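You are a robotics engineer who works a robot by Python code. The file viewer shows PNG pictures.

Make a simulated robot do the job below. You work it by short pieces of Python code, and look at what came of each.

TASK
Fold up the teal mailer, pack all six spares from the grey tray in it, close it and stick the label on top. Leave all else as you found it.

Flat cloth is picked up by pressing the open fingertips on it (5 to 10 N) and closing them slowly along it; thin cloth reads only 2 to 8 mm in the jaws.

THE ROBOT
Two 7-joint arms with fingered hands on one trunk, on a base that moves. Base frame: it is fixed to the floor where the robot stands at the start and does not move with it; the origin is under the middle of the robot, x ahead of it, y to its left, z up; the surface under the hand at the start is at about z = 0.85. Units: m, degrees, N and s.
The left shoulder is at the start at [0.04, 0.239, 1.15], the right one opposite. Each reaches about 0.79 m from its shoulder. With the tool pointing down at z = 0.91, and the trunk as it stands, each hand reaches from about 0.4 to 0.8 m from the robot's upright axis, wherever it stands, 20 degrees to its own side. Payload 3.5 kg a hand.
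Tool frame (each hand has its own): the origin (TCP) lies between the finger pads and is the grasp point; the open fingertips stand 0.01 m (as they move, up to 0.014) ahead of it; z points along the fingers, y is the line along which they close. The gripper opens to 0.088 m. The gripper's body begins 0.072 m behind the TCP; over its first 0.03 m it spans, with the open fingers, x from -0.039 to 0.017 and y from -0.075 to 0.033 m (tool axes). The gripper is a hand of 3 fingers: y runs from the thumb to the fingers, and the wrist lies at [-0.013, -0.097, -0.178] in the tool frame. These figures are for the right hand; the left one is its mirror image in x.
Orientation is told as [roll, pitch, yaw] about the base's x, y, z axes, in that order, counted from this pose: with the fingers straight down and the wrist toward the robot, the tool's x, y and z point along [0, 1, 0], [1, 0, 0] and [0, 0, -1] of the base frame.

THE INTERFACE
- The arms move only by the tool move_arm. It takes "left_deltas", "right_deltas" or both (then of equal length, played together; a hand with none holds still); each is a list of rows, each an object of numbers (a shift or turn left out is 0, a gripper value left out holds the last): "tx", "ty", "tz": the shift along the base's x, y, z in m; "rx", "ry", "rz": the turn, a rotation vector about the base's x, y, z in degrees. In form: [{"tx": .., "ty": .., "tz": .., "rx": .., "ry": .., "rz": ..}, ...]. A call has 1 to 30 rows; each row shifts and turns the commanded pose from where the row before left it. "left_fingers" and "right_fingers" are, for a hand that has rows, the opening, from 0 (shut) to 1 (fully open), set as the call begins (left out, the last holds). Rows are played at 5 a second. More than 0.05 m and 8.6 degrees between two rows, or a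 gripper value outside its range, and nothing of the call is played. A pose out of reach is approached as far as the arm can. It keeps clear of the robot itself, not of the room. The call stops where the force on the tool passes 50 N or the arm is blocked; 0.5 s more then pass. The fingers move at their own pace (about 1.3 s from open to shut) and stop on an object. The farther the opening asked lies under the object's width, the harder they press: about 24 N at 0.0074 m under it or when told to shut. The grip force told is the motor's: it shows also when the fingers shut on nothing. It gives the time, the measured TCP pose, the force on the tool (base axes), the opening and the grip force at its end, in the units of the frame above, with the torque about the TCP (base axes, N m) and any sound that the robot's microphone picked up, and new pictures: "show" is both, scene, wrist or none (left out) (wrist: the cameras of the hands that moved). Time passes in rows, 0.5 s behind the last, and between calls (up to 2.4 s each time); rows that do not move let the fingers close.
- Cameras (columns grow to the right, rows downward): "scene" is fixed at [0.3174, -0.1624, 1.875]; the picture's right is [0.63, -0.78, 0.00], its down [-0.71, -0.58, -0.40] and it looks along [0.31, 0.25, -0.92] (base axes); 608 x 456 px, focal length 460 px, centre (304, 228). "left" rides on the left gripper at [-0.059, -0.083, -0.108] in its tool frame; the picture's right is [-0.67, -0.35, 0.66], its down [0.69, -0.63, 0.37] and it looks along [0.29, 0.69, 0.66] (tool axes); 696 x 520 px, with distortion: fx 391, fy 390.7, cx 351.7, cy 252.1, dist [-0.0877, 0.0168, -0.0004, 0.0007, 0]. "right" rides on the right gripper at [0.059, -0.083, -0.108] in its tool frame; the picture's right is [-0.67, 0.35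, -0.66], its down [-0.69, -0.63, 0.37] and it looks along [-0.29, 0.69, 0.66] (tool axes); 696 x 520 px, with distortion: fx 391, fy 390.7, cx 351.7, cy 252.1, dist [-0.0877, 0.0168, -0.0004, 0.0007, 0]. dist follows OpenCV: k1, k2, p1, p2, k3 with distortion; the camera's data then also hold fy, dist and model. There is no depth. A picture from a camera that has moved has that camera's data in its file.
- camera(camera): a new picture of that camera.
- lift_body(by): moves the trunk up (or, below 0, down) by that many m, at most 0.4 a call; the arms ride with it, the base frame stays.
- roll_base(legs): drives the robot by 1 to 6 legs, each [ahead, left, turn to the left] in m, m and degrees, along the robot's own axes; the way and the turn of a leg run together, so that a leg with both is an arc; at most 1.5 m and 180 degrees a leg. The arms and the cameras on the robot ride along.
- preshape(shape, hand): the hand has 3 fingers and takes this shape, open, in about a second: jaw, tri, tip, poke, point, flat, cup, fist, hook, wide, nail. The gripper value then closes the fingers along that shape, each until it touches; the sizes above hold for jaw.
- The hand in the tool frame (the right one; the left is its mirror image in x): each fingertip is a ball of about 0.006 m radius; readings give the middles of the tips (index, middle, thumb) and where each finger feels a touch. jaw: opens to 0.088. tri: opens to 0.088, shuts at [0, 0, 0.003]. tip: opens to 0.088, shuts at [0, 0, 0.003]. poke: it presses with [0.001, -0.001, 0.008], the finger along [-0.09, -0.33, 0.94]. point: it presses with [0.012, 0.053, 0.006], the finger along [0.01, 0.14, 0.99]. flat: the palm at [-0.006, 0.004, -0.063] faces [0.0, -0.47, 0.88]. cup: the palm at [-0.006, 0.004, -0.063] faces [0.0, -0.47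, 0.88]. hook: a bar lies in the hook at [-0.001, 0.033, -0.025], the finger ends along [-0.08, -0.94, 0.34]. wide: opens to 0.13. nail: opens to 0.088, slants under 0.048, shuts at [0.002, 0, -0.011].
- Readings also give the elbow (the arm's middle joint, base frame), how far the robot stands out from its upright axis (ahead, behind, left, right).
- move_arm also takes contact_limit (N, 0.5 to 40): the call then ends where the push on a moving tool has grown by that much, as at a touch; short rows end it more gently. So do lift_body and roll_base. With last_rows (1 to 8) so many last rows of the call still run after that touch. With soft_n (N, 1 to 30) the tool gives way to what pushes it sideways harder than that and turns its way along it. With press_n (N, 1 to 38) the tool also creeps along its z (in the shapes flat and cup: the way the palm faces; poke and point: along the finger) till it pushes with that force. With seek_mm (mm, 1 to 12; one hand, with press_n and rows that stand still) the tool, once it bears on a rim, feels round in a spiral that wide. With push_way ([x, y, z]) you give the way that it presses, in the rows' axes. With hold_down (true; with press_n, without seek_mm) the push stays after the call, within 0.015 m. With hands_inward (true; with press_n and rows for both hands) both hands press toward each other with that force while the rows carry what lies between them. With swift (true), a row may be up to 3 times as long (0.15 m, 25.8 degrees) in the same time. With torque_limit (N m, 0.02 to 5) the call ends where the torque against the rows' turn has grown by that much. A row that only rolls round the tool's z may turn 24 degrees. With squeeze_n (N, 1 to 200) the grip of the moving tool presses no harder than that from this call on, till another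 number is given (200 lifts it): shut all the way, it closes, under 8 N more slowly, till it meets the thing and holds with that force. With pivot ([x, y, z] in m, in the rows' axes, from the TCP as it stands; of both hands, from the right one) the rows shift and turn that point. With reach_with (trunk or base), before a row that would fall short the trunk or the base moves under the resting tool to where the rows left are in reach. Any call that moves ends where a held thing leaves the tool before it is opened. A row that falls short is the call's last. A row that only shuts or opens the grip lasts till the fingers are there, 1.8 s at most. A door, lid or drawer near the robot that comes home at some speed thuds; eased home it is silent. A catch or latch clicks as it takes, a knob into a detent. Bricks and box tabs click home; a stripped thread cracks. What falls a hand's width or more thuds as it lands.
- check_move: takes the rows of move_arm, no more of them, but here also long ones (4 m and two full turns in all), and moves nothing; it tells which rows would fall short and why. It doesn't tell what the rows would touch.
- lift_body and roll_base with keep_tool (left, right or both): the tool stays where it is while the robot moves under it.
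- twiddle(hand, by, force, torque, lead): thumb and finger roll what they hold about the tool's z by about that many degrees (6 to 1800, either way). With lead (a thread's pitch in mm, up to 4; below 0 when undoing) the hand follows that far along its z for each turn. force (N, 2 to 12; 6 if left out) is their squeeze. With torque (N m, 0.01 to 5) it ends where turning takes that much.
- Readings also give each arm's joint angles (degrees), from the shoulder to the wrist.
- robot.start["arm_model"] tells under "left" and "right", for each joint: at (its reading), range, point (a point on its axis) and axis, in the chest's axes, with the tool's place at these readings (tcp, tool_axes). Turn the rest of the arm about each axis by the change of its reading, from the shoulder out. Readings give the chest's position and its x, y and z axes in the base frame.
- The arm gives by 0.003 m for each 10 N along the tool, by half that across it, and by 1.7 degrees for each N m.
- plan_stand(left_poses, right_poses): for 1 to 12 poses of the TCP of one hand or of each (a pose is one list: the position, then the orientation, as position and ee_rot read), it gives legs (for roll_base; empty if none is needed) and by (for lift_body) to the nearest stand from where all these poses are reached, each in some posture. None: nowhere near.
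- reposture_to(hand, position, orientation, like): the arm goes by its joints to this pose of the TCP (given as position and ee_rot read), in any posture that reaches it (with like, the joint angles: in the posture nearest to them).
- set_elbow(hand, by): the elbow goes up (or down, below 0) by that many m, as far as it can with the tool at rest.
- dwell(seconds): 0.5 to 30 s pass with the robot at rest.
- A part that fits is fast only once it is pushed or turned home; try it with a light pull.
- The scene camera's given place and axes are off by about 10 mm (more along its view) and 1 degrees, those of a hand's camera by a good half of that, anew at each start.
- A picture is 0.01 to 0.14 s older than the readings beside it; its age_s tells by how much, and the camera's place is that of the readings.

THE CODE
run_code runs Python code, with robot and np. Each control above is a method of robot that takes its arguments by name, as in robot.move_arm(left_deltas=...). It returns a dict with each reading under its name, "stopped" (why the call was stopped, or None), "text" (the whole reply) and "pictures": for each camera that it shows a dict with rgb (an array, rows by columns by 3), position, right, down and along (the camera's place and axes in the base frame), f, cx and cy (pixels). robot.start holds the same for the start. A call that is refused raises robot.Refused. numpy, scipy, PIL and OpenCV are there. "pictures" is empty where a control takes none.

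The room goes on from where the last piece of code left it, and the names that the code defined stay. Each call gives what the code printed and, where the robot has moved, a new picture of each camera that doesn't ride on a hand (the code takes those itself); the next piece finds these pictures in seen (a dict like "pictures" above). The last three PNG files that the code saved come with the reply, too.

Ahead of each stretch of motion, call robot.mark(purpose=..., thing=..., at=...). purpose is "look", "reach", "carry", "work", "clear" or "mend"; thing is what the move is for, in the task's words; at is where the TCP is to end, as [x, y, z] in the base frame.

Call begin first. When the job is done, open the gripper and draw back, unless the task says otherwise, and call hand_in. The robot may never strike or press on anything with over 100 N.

Request:
begin()

```text
The code runs in /workdir/runs/start0.
clock: 0.0
left_position: [0.3137, 0.4651, 1.0437]
left_ee_rot: [-0.1, 0.1, -0.1]
left_force: [0.1, -0.9, -0.1]
left_wrist_torque: [0.0, 0.0, -0.01]
left_finger_gap: 0.0875
left_grasp_force: 0.0
left_shape: jaw
left_fingertips: [[-0.0048, 0.0492, 0.0024], [0.0097, 0.0498, 0.0031], [0.0003, -0.0494, 0.0008]]
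left_joint angles: [-40.9, 73.4, 66.2, 129.3, 112.7, -87.0, 42.2]
left_elbow: [-0.0505, 0.5247, 1.1289]
right_position: [0.467, 0.0116, 1.0395]
right_ee_rot: [0.0, 0.1, -0.1]
right_force: [-0.9, 0.3, -0.5]
right_wrist_torque: [0.05, -0.01, 0.02]
right_finger_gap: 0.0875
right_grasp_force: 0.0
right_shape: jaw
right_fingertips: [[0.0054, 0.049, 0.0018], [-0.0093, 0.0497, 0.0036], [0.0, -0.0501, 0.0013]]
right_joint angles: [138.5, 36.7, -112.6, 111.6, -115.5, 66.8, -92.5]
right_elbow: [0.302, -0.2415, 1.3684]
trunk travel left (down, up): [-0.225, 0.23]
robot x, y, heading: [0.001, -0.0018, 0.0]
stands out: [0.531, 0.23, 0.588, 0.308]
chest position: [0.0141, 0.0028, 1.1487]
chest axes: [[0.9899, -0.0002, -0.1416], [0.0, 1.0, -0.0017], [0.1416, 0.0017, 0.9899]]
at 0 s; pictures: scene
```

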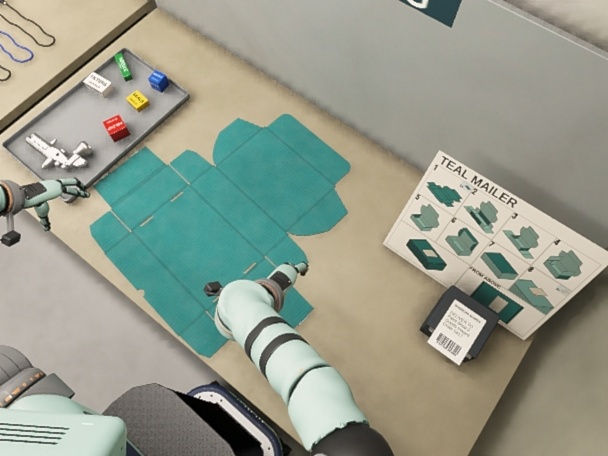

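```python
from PIL import Image
import json
print(robot.start.keys())
for c in ['scene','left','right']:
    r = robot.camera(camera=c)
    p = r['pictures'][c]
    print(c,{k:(v if k!='rgb' else v.shape) for k,v in p.items()})
    im=Image.fromarray(p['rgb'])
    if c=='scene': im=im.resize((1824,1368),Image.LANCZOS)
    else: im=im.resize((1392,1040),Image.LANCZOS)
    im.save(f'{c}0.png')
    globals()['P0_'+c]=p
print(robot.start['arm_model'])
```

```text
dict_keys(['stopped', 'text', 'clock', 'left_position', 'left_ee_rot', 'left_force', 'left_wrist_torque', 'left_finger_gap', 'left_grasp_force', 'left_shape', 'left_fingertips', 'left_joint angles', 'left_elbow', 'right_position', 'right_ee_rot', 'right_force', 'right_wrist_torque', 'right_finger_gap', 'right_grasp_force', 'right_shape', 'right_fingertips', 'right_joint angles', 'right_elbow', 'trunk travel left (down, up)', 'robot x, y, heading', 'stands out', 'chest position', 'chest axes', 'pictures', 'arm_model'])
scene {'position': array([ 0.3174, -0.1624,  1.875 ]), 'right': array([ 0.6293, -0.7771,  0.    ]), 'down': array([-0.7134, -0.5777, -0.3967]), 'along': array([ 0.3083,  0.2496, -0.918 ]), 'f': 460.4, 'cx': 304.0, 'cy': 228.0, 'age_s': 0.021, 'rgb': (456, 608, 3)}
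left {'position': array([0.231 , 0.4051, 1.1527]), 'right': array([-0.3492, -0.6704, -0.6547]), 'down': array([-0.6299,  0.6852, -0.3657]), 'along': array([ 0.6938,  0.2846, -0.6616]), 'f': 391.0, 'cx': 351.7, 'cy': 252.1, 'fy': 390.7, 'dist': array([-0.0877,  0.0168, -0.0004,  0.0007,  0.    ]), 'model': 'radial', 'age_s': 0.029, 'rgb': (520, 696, 3)}
right {'position': array([0.3852, 0.0703, 1.1478]), 'right': array([ 0.3462, -0.6711,  0.6556]), 'down': array([-0.6306, -0.6838, -0.3671]), 'along': array([ 0.6947, -0.2863, -0.6598]), 'f': 391.0, 'cx': 351.7, 'cy': 252.1, 'fy': 390.7, 'dist': array([-0.0877,  0.0168, -0.0004,  0.0007,  0.    ]), 'model': 'radial', 'age_s': 0.051, 'rgb': (520, 696, 3)}
{'left': {'at': [-40.85, 73.4, 66.17, 129.34, 112.65, -87.04, 42.17], 'range': [[-66.0, 170.0], [-23.0, 147.0], [-147.0, 147.0], [2.0, 144.0], [-164.0, 164.0], [-164.0, 164.0], [-172.0, 172.0]], 'point': [[0.0376, 0.171, 0.0013], [0.0246, 0.237, 0.006], [-0.0083, 0.3199, -0.0081], [-0.0618, 0.5249, -0.0279], [0.0226, 0.5272, 0.0177], [0.1879, 0.4732, 0.1045], [0.227, 0.4733, 0.0657]], 'axis': [[0.0008, -0.9548, -0.2972], [0.7576, 0.1946, -0.6231], [0.3637, -0.9184, 0.1555], [0.474, 0.0388, -0.8796], [-0.8507, 0.2778, -0.4462], [-0.765, -0.641, -0.0614], [-0.7095, -0.001, 0.7047]], 'slides': [False, False, False, False, False, False, False], 'tcp': [0.3092, 0.4608, -0.0578], 'tool_axes': [[0.0008, 1.0, 0.0022], [0.9898, -0.0011, 0.1425], [0.1425, 0.0021, -0.9898]]}, 'right': {'at': [138.47, 36.73, -112.61, 111.62, -115.5, 66.78, -92.51], 'range': [[-66.0, 170.0], [-23.0, 147.0], [-147.0, 147.0], [2.0, 144.0], [-164.0, 164.0], [-164.0, 164.0], [-172.0, 172.0]], 'point': [[0.0377, -0.175, 0.0007], [0.0508, -0.2321, 0.0339], [0.1072, -0.2423, 0.1038], [0.2528, -0.2421, 0.2589],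 [0.2957, -0.1624, 0.227], [0.3401, -0.0054, 0.1215], [0.3791, -0.0053, 0.0827]], 'axis': [[-0.0003, -0.9558, 0.2939], [0.7499, -0.1947, -0.6323], [0.6234, -0.1122, 0.7738], [-0.6071, 0.5543, 0.5694], [0.2285, 0.808, -0.543], [-0.2542, 0.0416, -0.9663], [0.7099, 0.0013, -0.7043]], 'slides': [False, False, False, False, False, False, False], 'tcp': [0.4615, 0.0077, -0.0406], 'tool_axes': [[0.0015, 1.0, 0.0034], [0.9897, -0.0019, 0.1431], [0.1431, 0.0031, -0.9897]]}}
at 0 s; pictures: scene0.png, left0.png, right0.png
```

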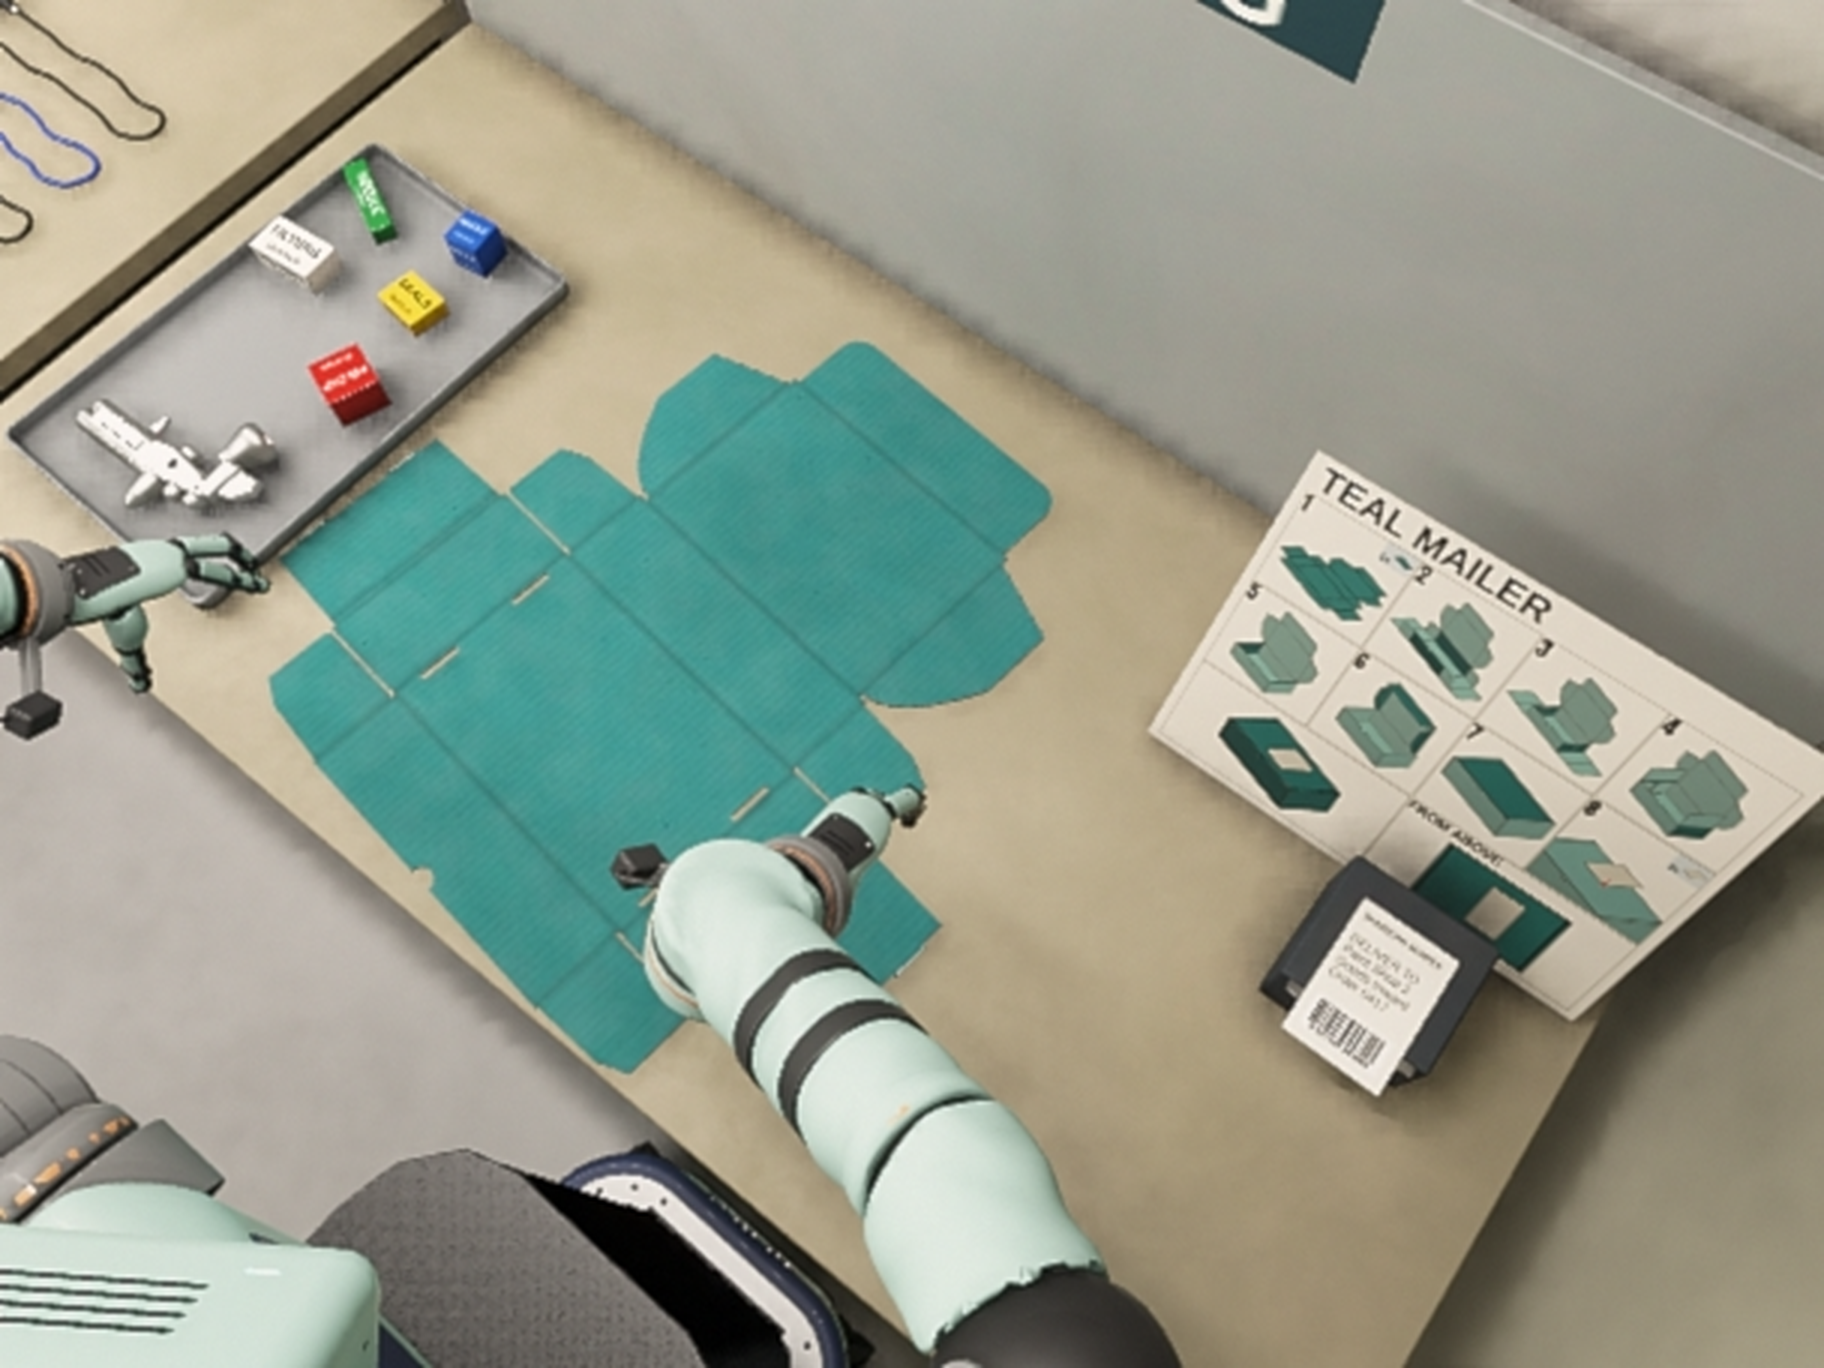

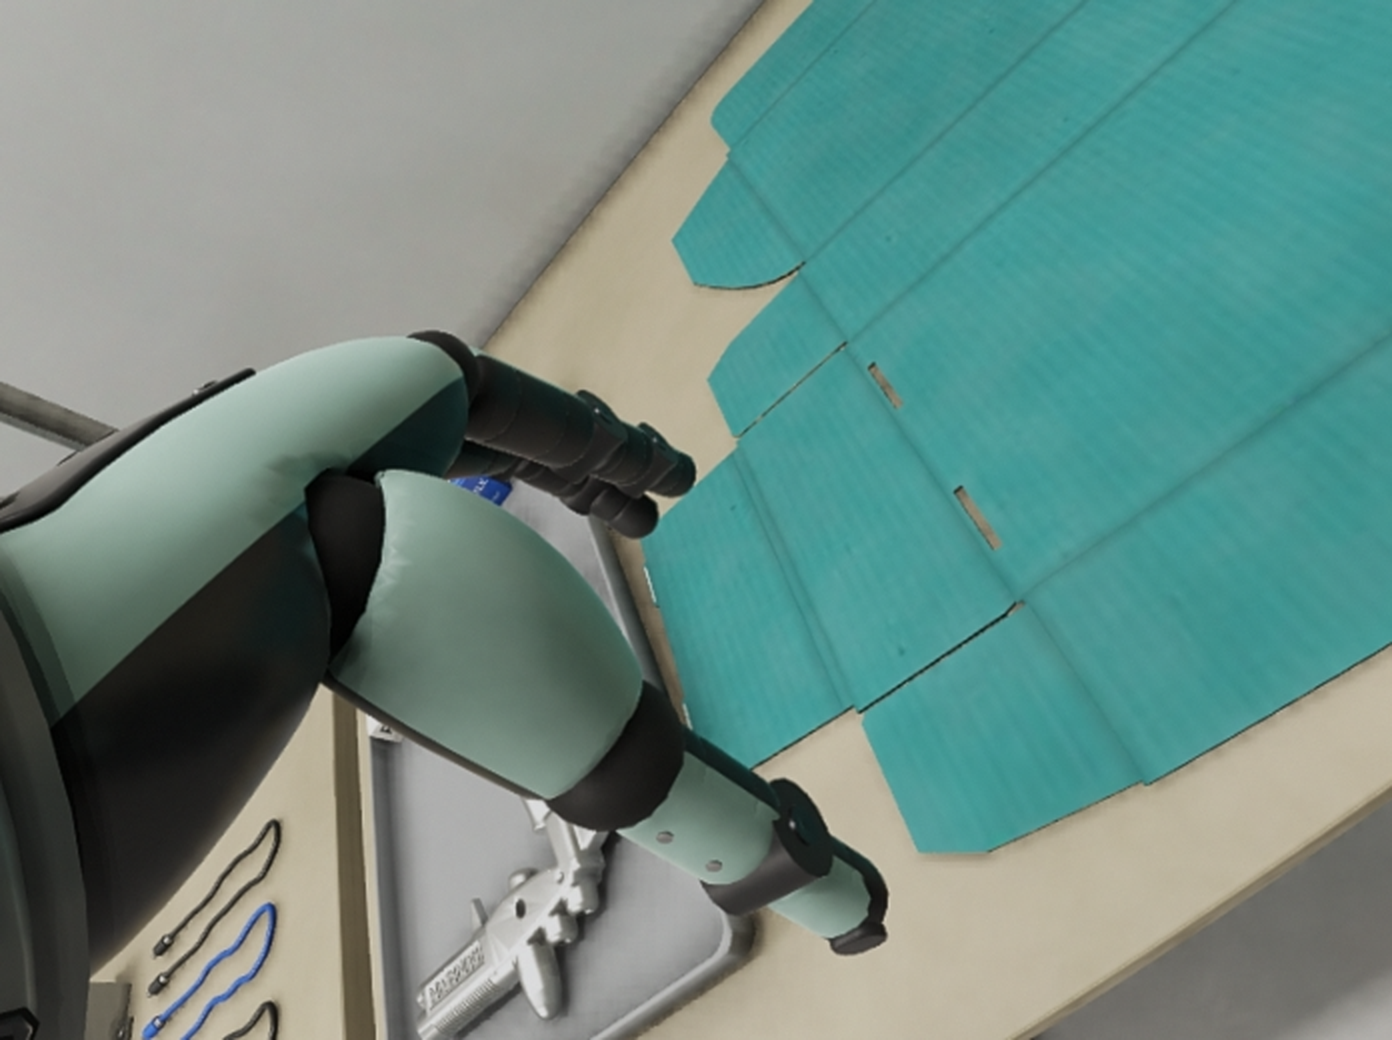

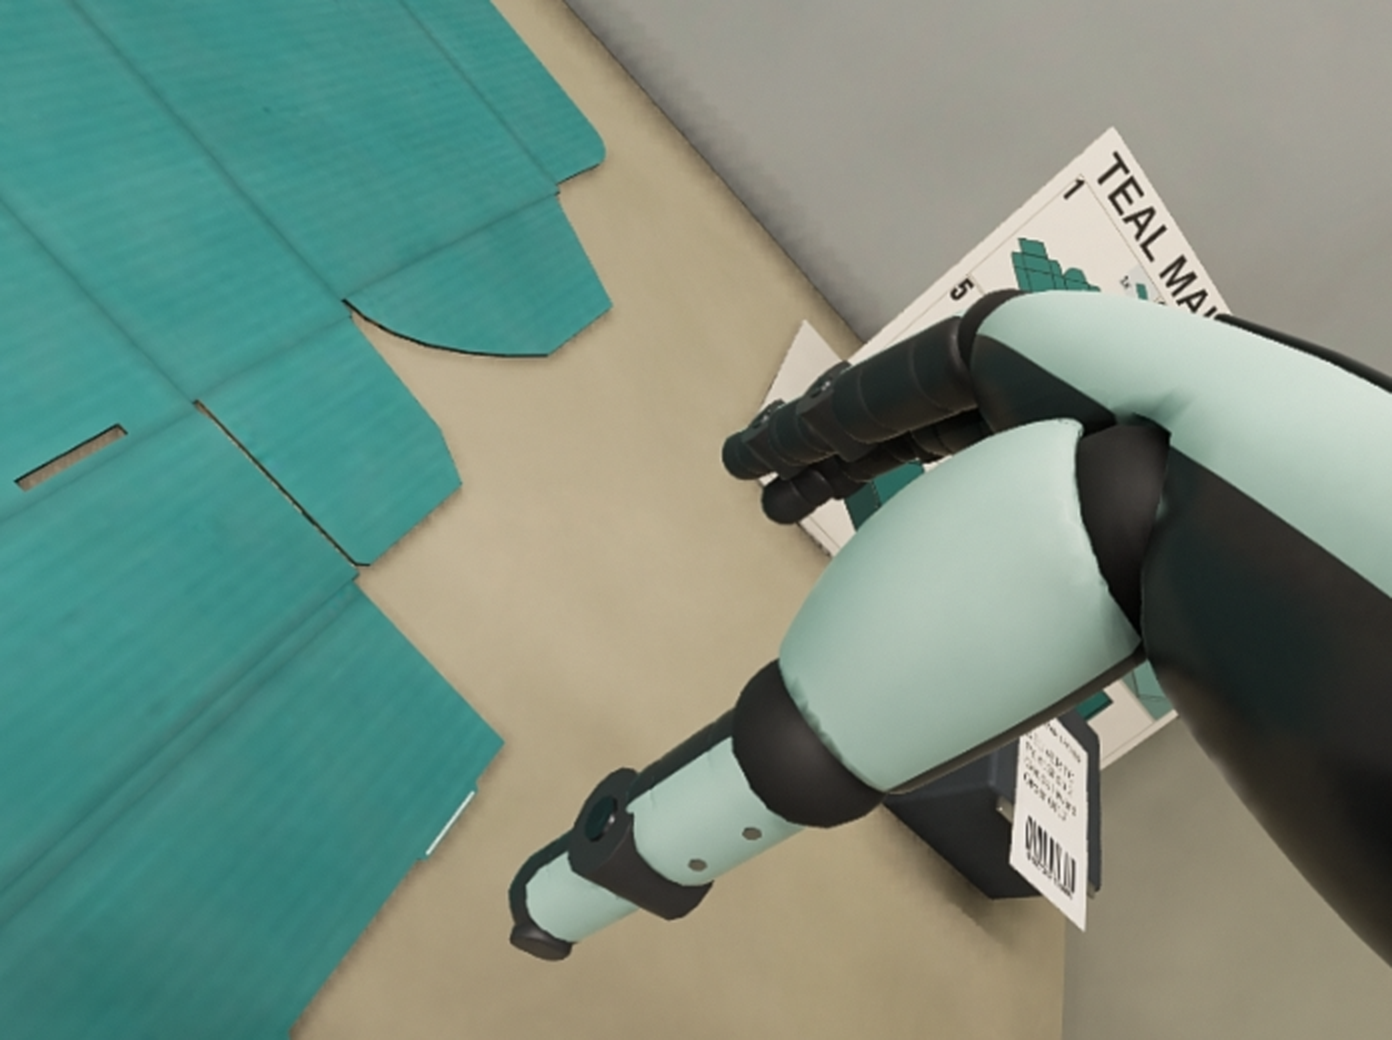

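```python
import cv2
def proj(p, X):
    X=np.atleast_2d(np.array(X,float))
    d=X-p['position']
    z=d@p['along']; x=d@p['right']/z; y=d@p['down']/z
    if 'dist' in p:
        k1,k2,p1,p2,k3=p['dist']; r2=x*x+y*y
        rad=1+k1*r2+k2*r2*r2+k3*r2**3
        x,y=x*rad+2*p1*x*y+p2*(r2+2*x*x), y*rad+p1*(r2+2*y*y)+2*p2*x*y
    u=p['cx']+p['f']*x; v=p['cy']+p.get('fy',p['f'])*y
    u[z<=0]=-1e4
    return np.stack([u,v],1)
def ray(p,u,v):
    if 'dist' in p:
        K=np.array([[p['f'],0,p['cx']],[0,p['fy'],p['cy']],[0,0,1]])
        x,y=cv2.undistortPoints(np.array([[[u,v]]],float),K,np.array(p['dist']))[0,0]
    else: x,y=(u-p['cx'])/p['f'],(v-p['cy'])/p['f']
    d=p['along']+x*p['right']+y*p['down']
    return d/np.linalg.norm(d)
def bp(p,u,v,z=0.85):
    d=ray(p,u,v); return p['position']+d*(z-p['position'][2])/d[2]
def tri(obs):
    A=np.zeros((3,3));b=np.zeros(3)
    for p,u,v in obs:
        d=ray(p,u,v);M=np.eye(3)-np.outer(d,d);A+=M;b+=M@p['position']
    X=np.linalg.solve(A,b)
    res=[np.linalg.norm((np.eye(3)-np.outer(ray(p,u,v),ray(p,u,v)))@(X-p['position'])) for p,u,v in obs]
    return X,res
def ortho(p,x0,x1,y0,y1,z=0.85,s=1500,grid=0.05):
    # up = +x, left = +y
    H=int((x1-x0)*s);W=int((y1-y0)*s)
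    xs=x1-(np.arange(H)+.5)/s; ys=y1-(np.arange(W)+.5)/s
    X,Y=np.meshgrid(xs,ys,indexing='ij')
    uv=proj(p,np.stack([X.ravel(),Y.ravel(),np.full(X.size,z)],1))
    im=cv2.remap(p['rgb'],uv[:,0].reshape(H,W).astype(np.float32),uv[:,1].reshape(H,W).astype(np.float32),cv2.INTER_CUBIC)
    im=np.ascontiguousarray(im)
    if grid:
        for x in np.arange(np.ceil(x0/grid)*grid,x1,grid):
            r=int((x1-x)*s); cv2.line(im,(0,r),(12,r),(255,0,0),1); cv2.putText(im,f'{x:.2f}',(14,r+4),0,0.45,(255,0,0),1)
            for y in np.arange(np.ceil(y0/grid)*grid,y1,grid):
                c=int((y1-y)*s); cv2.drawMarker(im,(c,r),(255,0,0),0,5,1)
        for y in np.arange(np.ceil(y0/grid)*grid,y1,grid):
            c=int((y1-y)*s); cv2.putText(im,f'{y:.2f}',(c-18,14),0,0.45,(255,0,0),1)
    return im
def save(im,n): Image.fromarray(im).save(n)
def crop(p,u0,v0,u1,v1,k=4):
    return cv2.resize(p['rgb'][v0:v1,u0:u1],None,fx=k,fy=k,interpolation=cv2.INTER_CUBIC)
# average several scene pics
ims=[robot.camera(camera='scene')['pictures']['scene']['rgb'].astype(float) for i in range(8)]
PS=dict(P0_scene); PS['rgb']=np.mean(ims,0).astype(np.uint8)
save(ortho(PS,0.2,0.95,-0.55,0.75,s=1200),'o.png')
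src=np.float32([[1317,450],[1850,765],[1572,1022],[1150,733]])/3-0.33
M=cv2.getPerspectiveTransform(src,np.float32([[0,0],[1500,0],[1500,1050],[0,1050]]))
save(cv2.warpPerspective(PS['rgb'],M,(1500,1050),flags=cv2.INTER_LANCZOS4),'card.png')
save(crop(PS,0,40,200,210,7),'tray.png')
```

```text
at 0 s; pictures: o.png, card.png, tray.png
```

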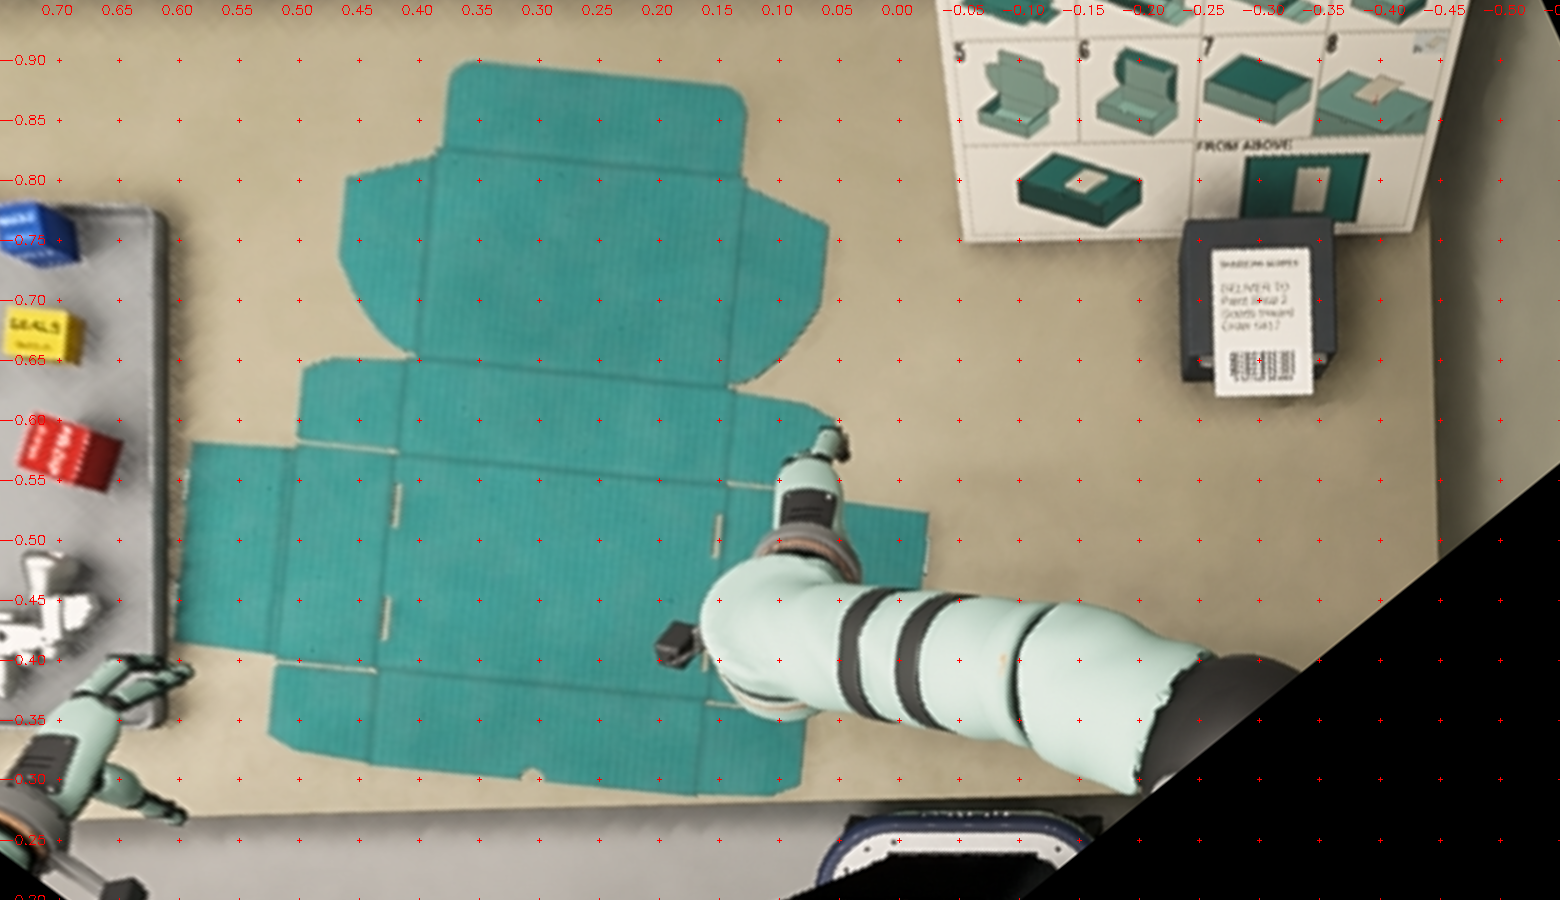

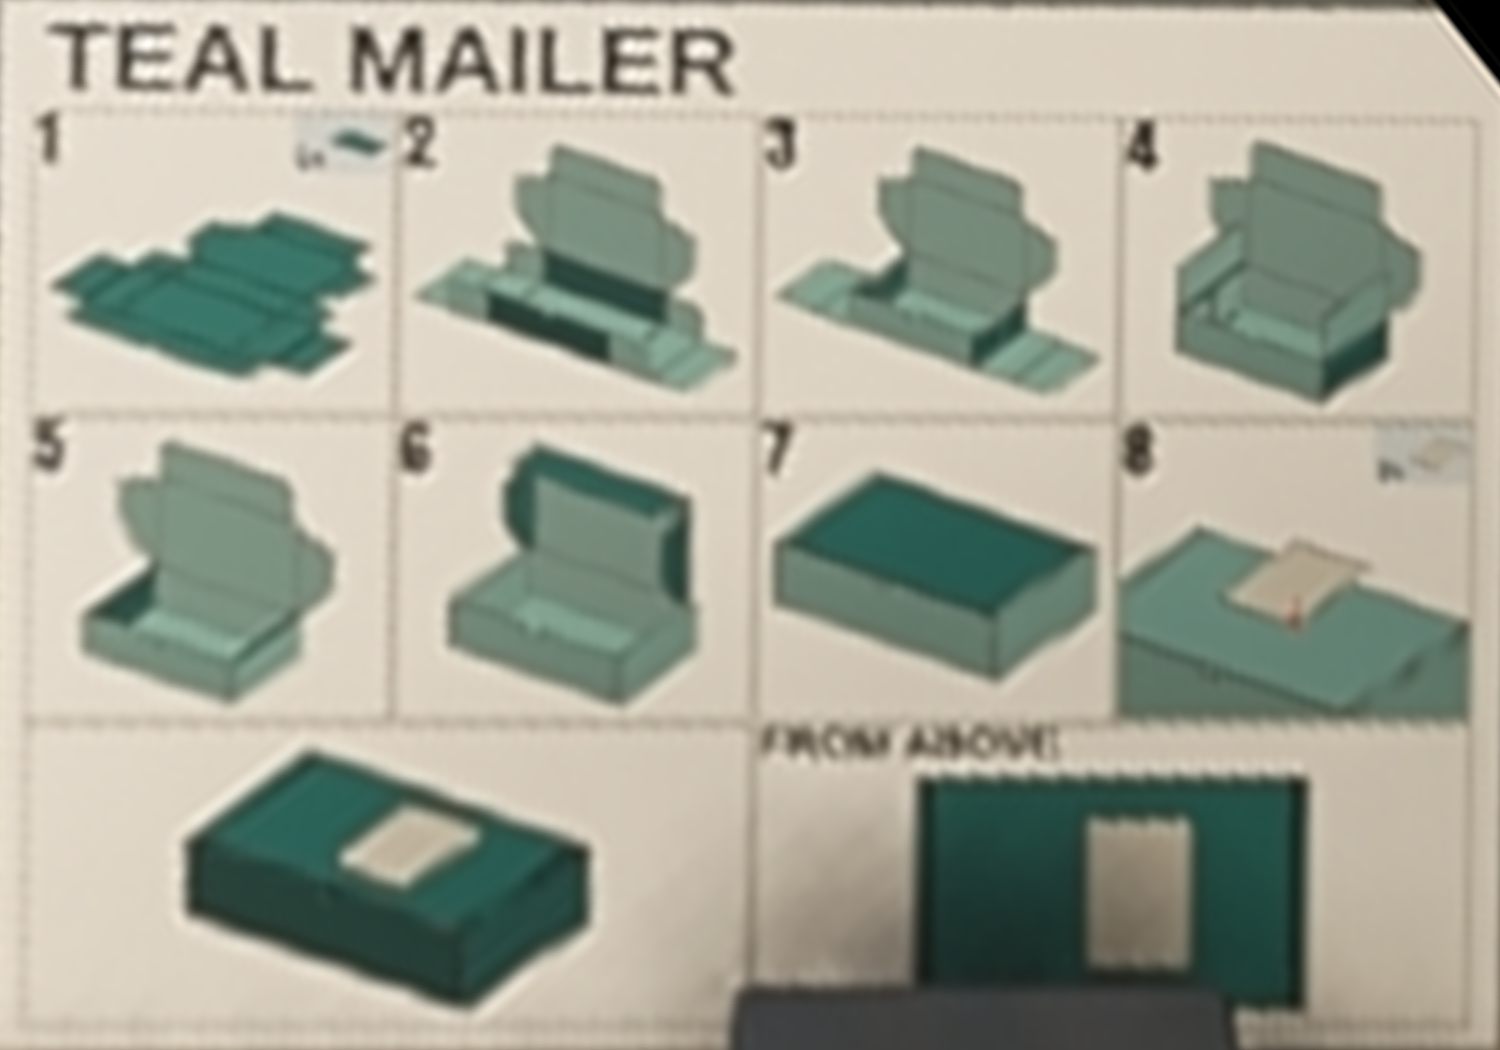

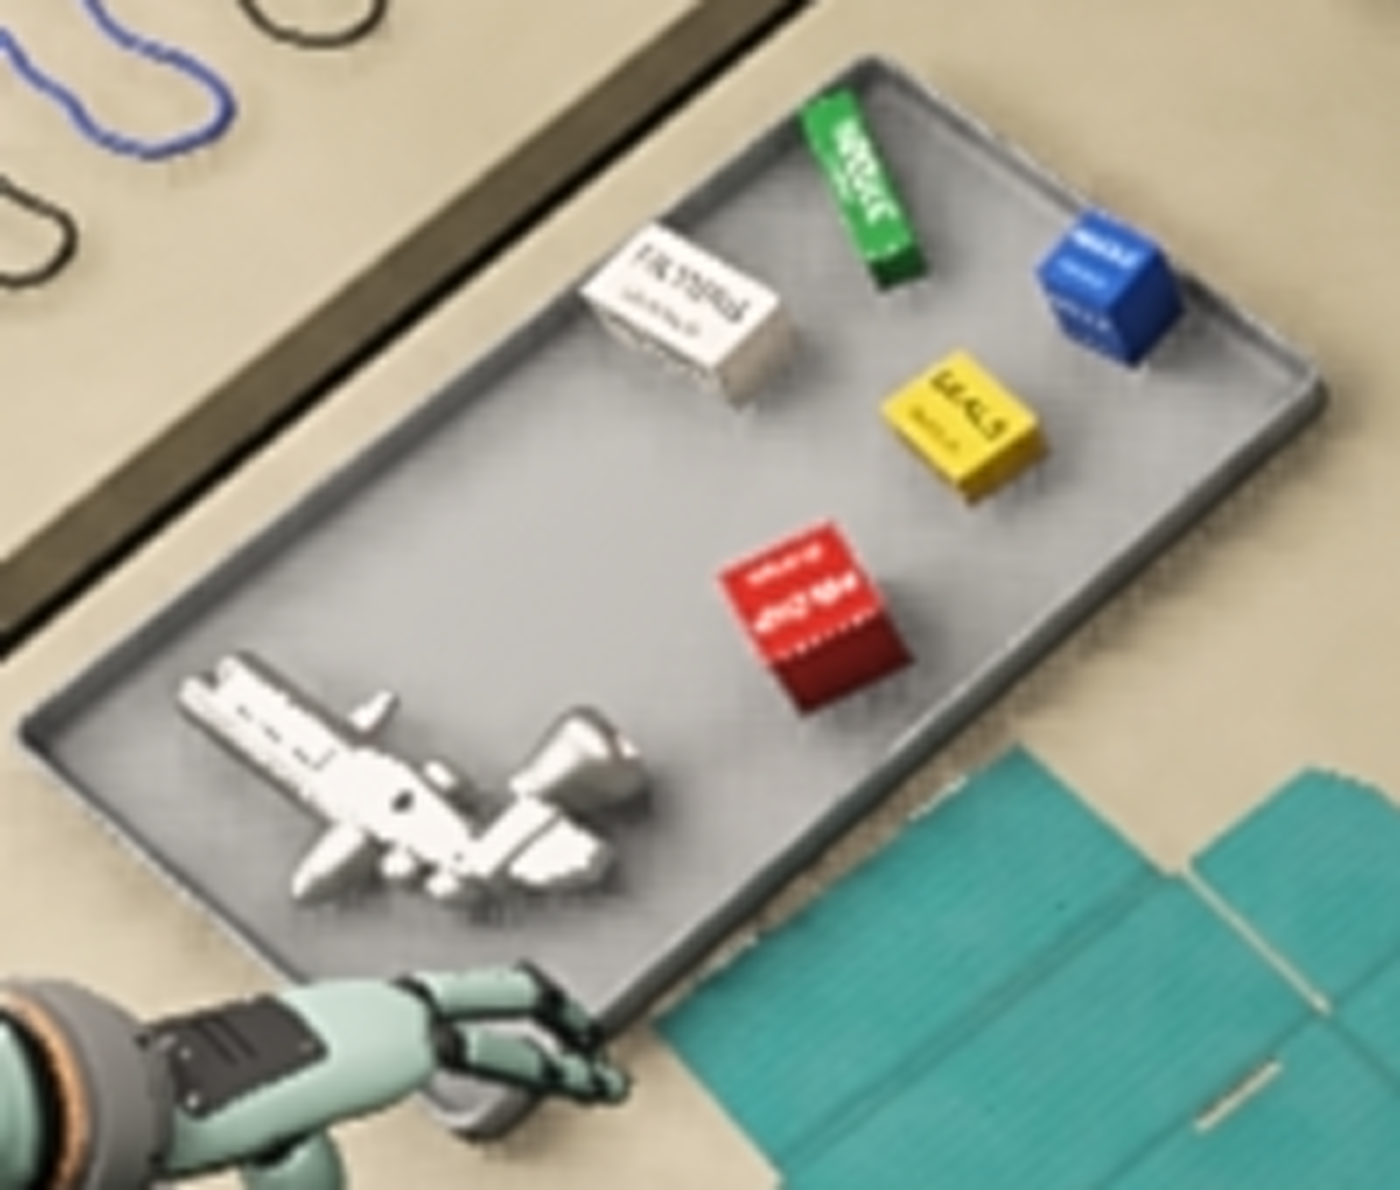

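```python
def avgpic(c,n=6):
    ps=[robot.camera(camera=c)['pictures'][c] for i in range(n)]
    p=dict(ps[-1]); p['rgb']=np.mean([q['rgb'].astype(float) for q in ps],0).astype(np.uint8); return p
PL=avgpic('left');PR=avgpic('right')
save(ortho(PL,0.25,0.95,0.0,0.8,s=1800),'ol.png')
save(ortho(PR,0.25,0.95,-0.3,0.5,s=1800),'or.png')
save(ortho(PS,0.25,0.95,-0.1,0.7,s=1800),'os.png')
```

```text
at 0 s; pictures: ol.png, or.png, os.png
```

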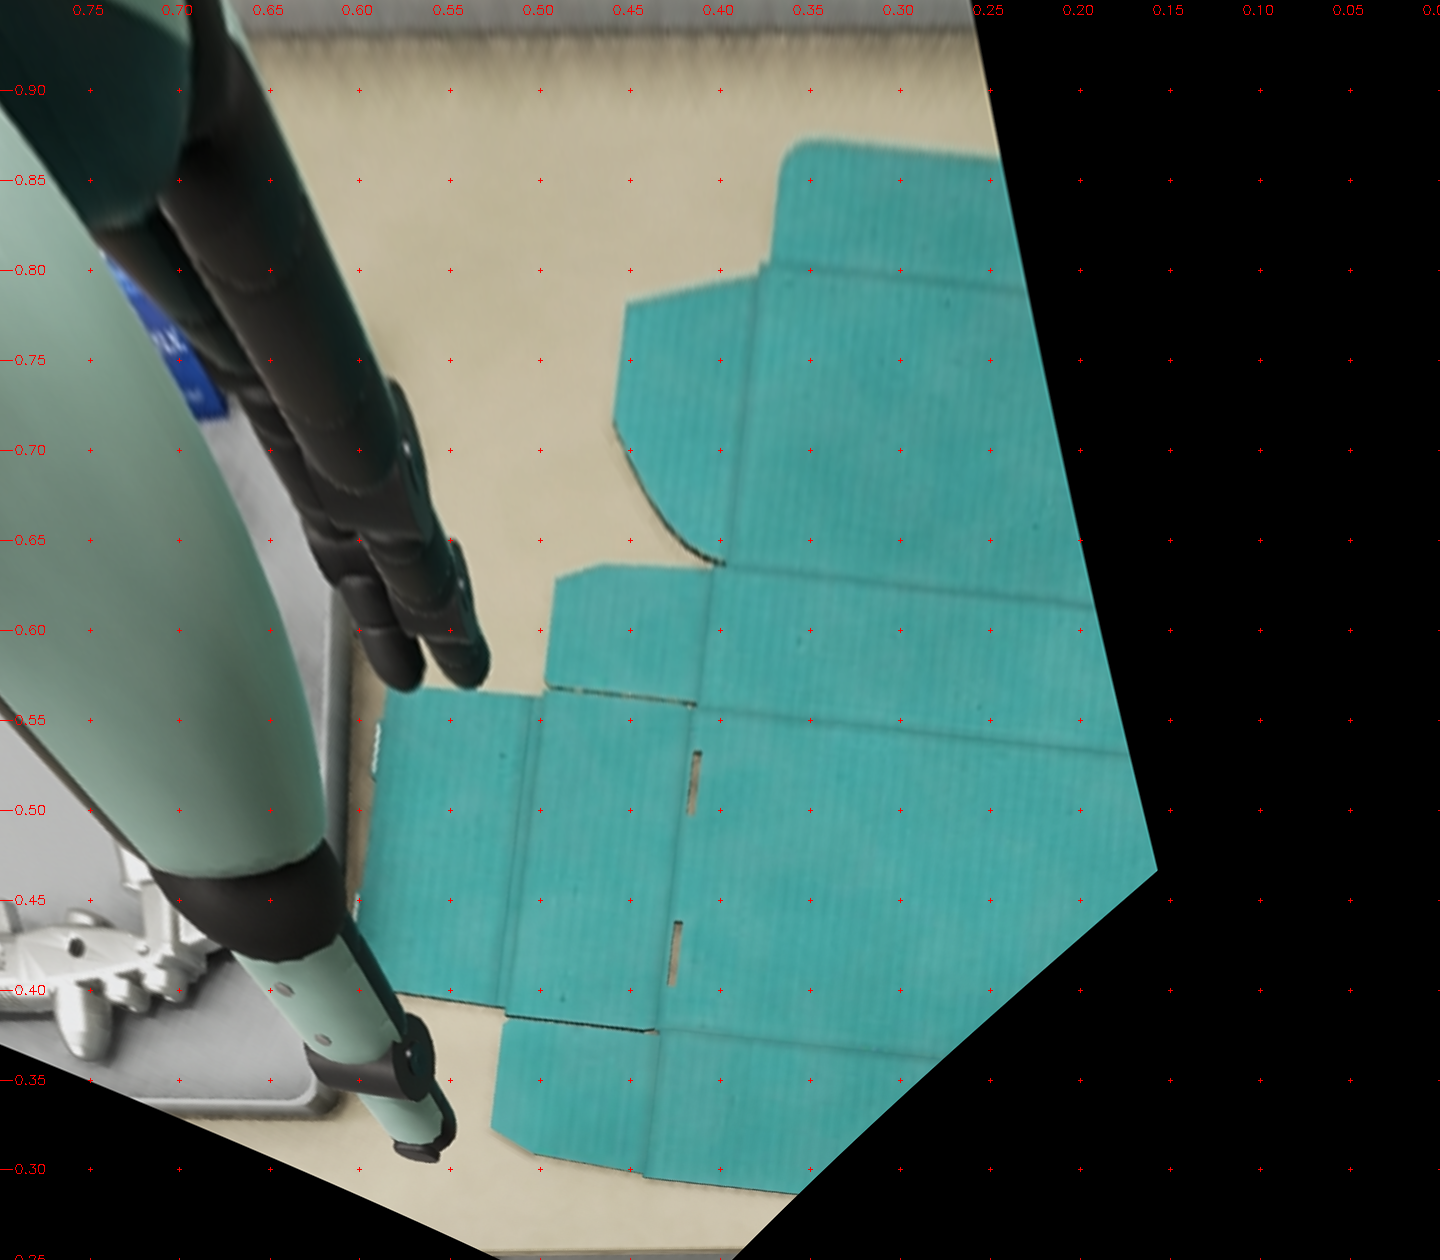

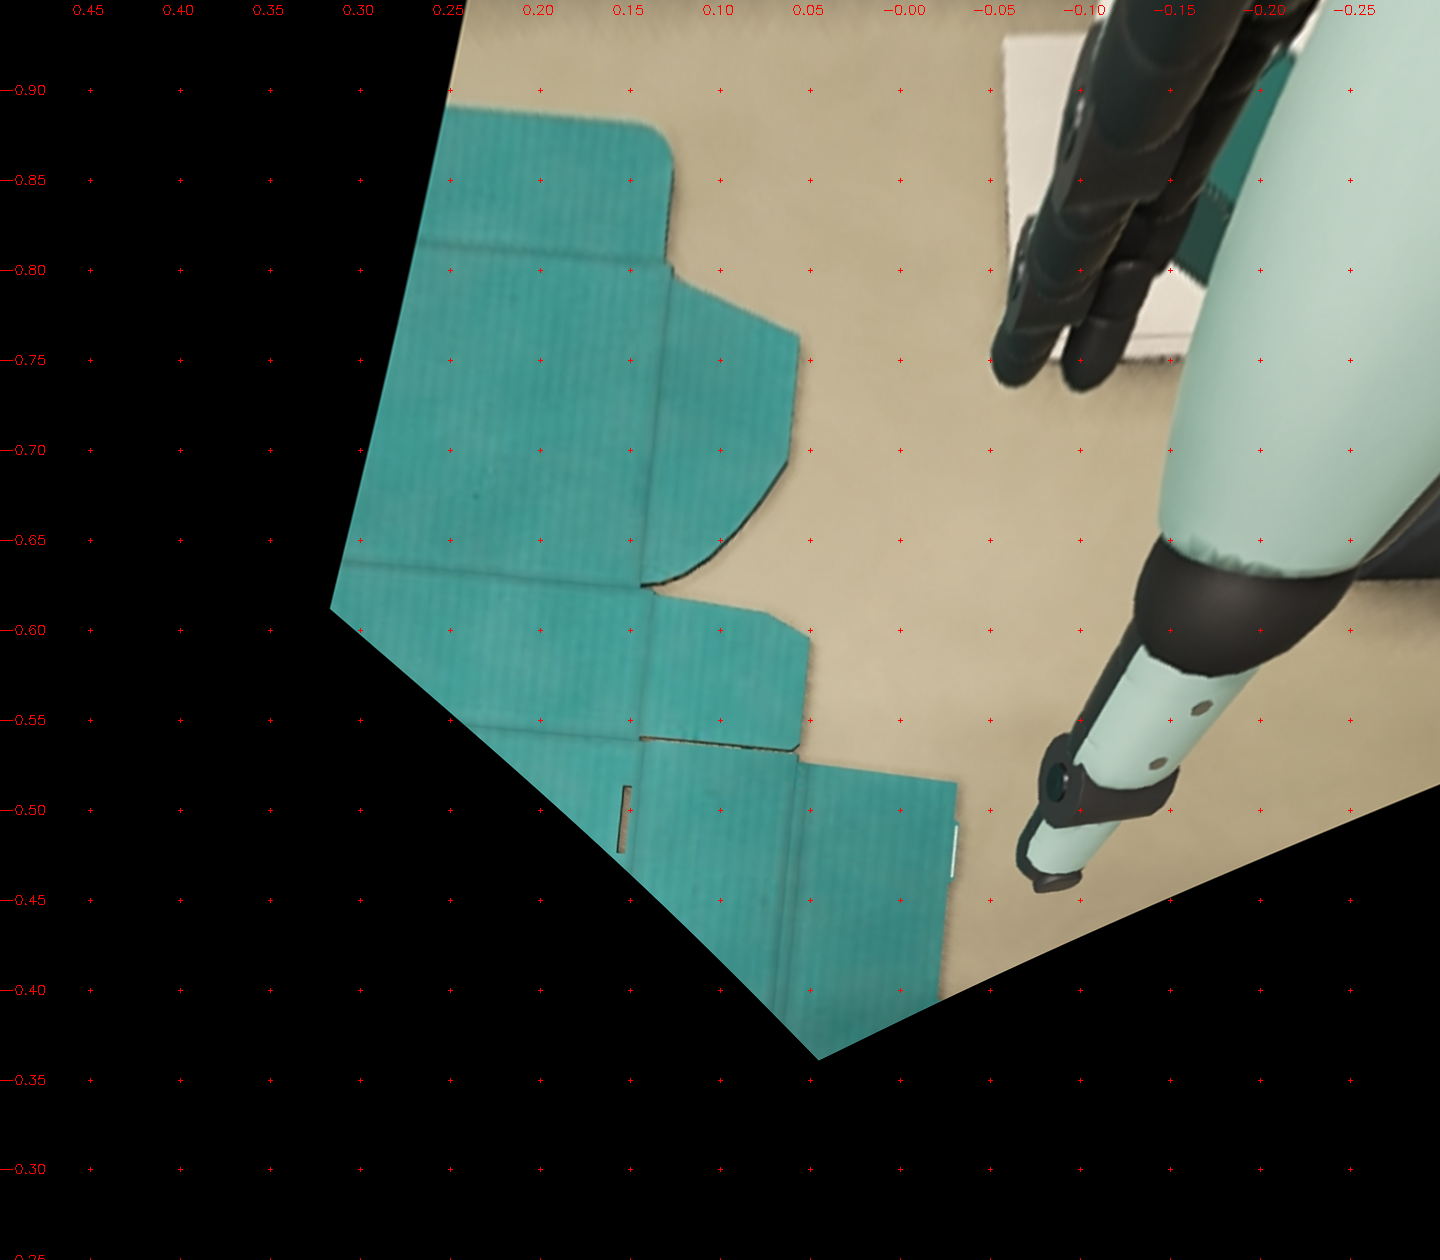

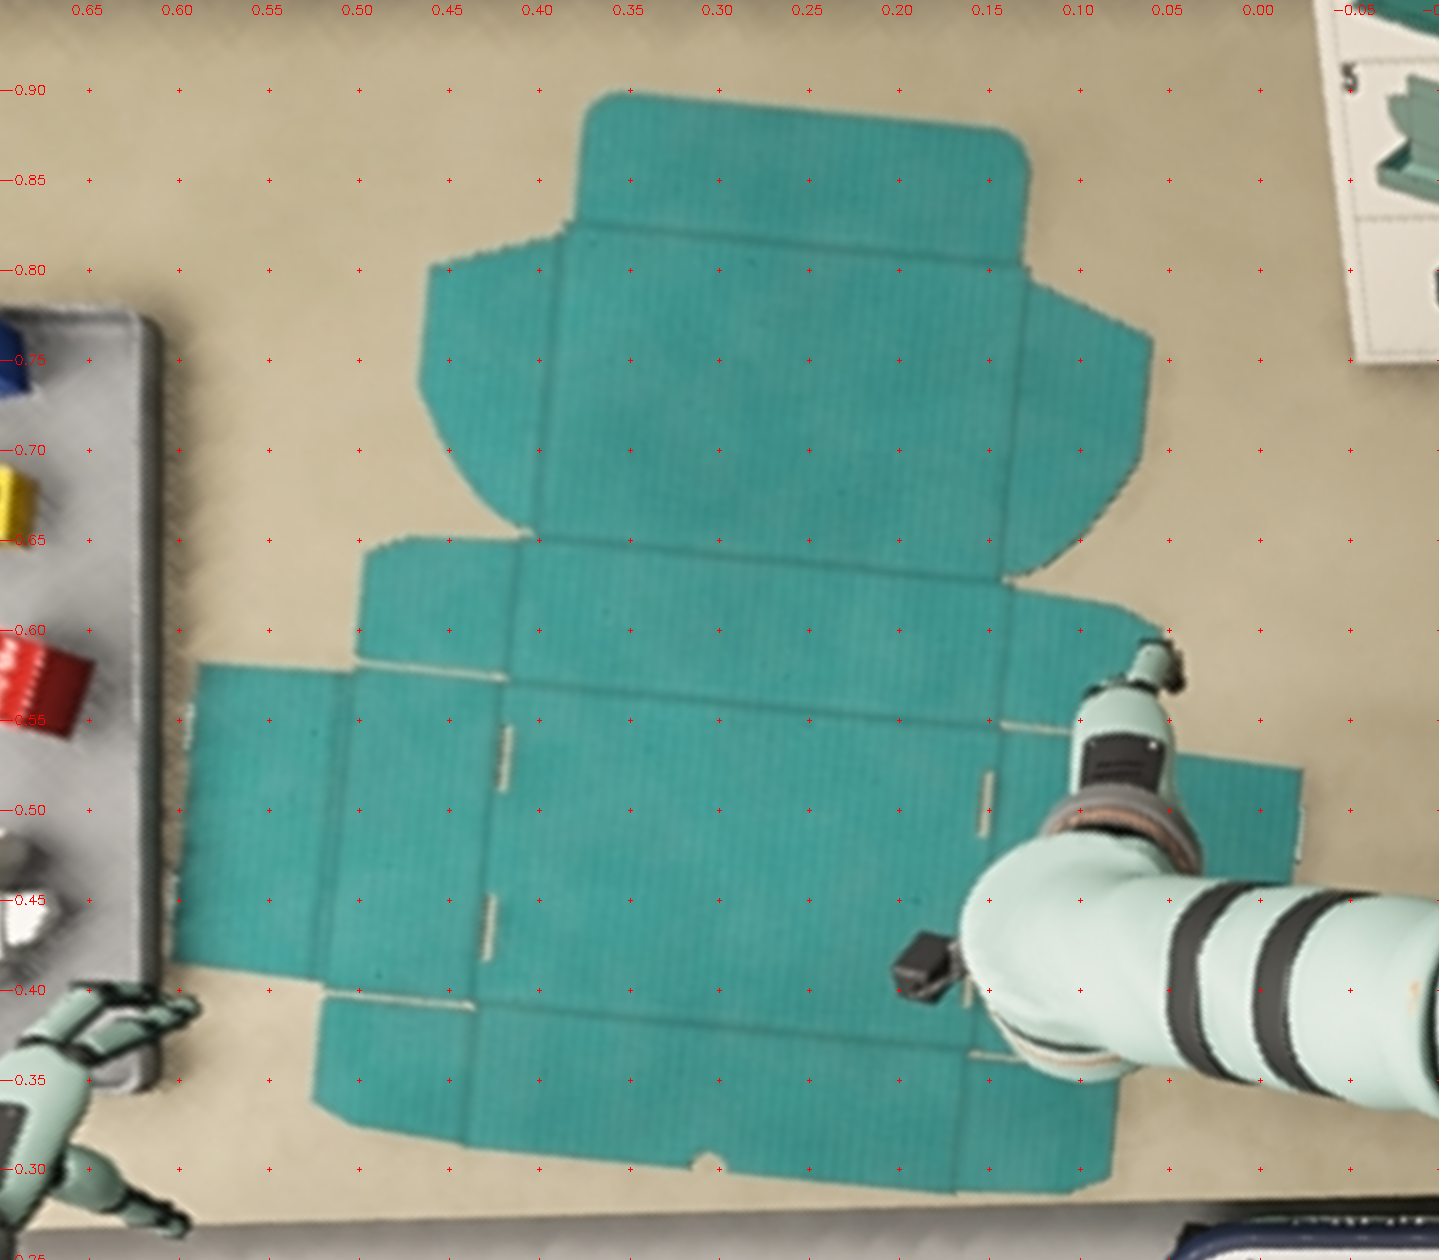

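```python
from scipy.spatial.transform import Rotation as Rot
from scipy.optimize import least_squares
R0=np.array([[0,1,0],[1,0,0],[0,0,-1.]]).T
def Rt(rpy): return Rot.from_euler('xyz',rpy,degrees=True).as_matrix()@R0
def o2px(p,c,r,y1,x1=0.95,s=1800): return proj(p,[x1-(r+.5)/s,y1-(c+.5)/s,0.85])[0]
L={'bbL':(697,706),'bfL':(660,1031),'fwL':(643,1176),'s1L':(698,751),'s2L':(691,815),'s3L':(679,921),'s4L':(671,987),'obL':(543,691),'ofL':(506,1015),'efL':(491,1128),'ebL':(556,578),'d1L':(627,304),'d2L':(613,425),'lfL':(761,263),'lhL':(725,565)}
S={'bbL':(508,681),'bfL':(476,1006),'fwL':(464,1146),'s1L':(508,725),'s2L':(502,791),'s3L':(492,895),'s4L':(486,961),'obL':(356,668),'ofL':(324,990),'efL':(312,1100),'ebL':(366,552),'d1L':(430,266),'d2L':(419,385),'lfL':(566,221),'lhL':(536,535),'ibL':(199,662),'ifL':(173,961),
 'bbR':(1002,725),'s1R':(990,772),'s2R':(983,836),'ibR':(1303,769),'d1R':(1153,341),'d2R':(1141,461),'lfR':(1030,268),'lhR':(1002,579),'fwR':(954,1194),'bfR':(970,1051),'efR':(1111,1178)}
Rr={'bbR':(640,740),'s1R':(628,786),'s2R':(621,853),'obR':(798,753),'ibR':(957,783),'ebR':(809,638),'d1R':(799,336),'d2R':(788,463),'lfR':(673,266),'lhR':(641,586)}
obs=[('left',k,o2px(PL,*v,0.8)) for k,v in L.items()]+[('scene',k,o2px(PS,*v,0.7)) for k,v in S.items()]+[('right',k,o2px(PR,*v,0.5)) for k,v in Rr.items()]
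st=robot.start
tips={h:np.array(st[h+'_position'])+np.array(st[h+'_fingertips'])@Rt(st[h+'_ee_rot']).T for h in ['left','right']}
def mark_img(p,pts,box,k):
    im=crop(p,*box,k).copy()
    for q in proj(p,pts):
        cv2.circle(im,(int((q[0]+.5-box[0])*k),int((q[1]+.5-box[1])*k)),3,(255,0,0),-1)
    return im
a=mark_img(PL,tips['left'],(250,150,500,500),3); b=mark_img(PR,tips['right'],(220,150,470,500),3)
save(np.hstack([a,b]),'a.png')
a=mark_img(PS,tips['left'],(0,160,110,250),7); b=mark_img(PS,tips['right'],(230,230,340,320),7)
save(np.hstack([a,b]),'b.png')
save(np.hstack([crop(PR,140,40,340,460,3),crop(PL,310,50,610,470,3)]),'c.png')
print(proj(PL,tips['left']),proj(PR,tips['right']),proj(PS,tips['left']),proj(PS,tips['right']))
```

```text
[[330.06448432 242.2846827 ]
 [310.8022411  263.13324828]
 [418.29476409 456.01511002]] [[371.09763333 240.0171246 ]
 [389.33489285 262.15537783]
 [278.2561332  458.22167846]] [[ 79.81452857 197.77426283]
 [ 75.55367245 193.73625376]
 [ 38.52343974 230.65456818]] [[296.44036392 273.74763452]
 [302.67309384 278.4462339 ]
 [264.27572074 315.666314  ]]
at 0 s; pictures: a.png, b.png, c.png
```

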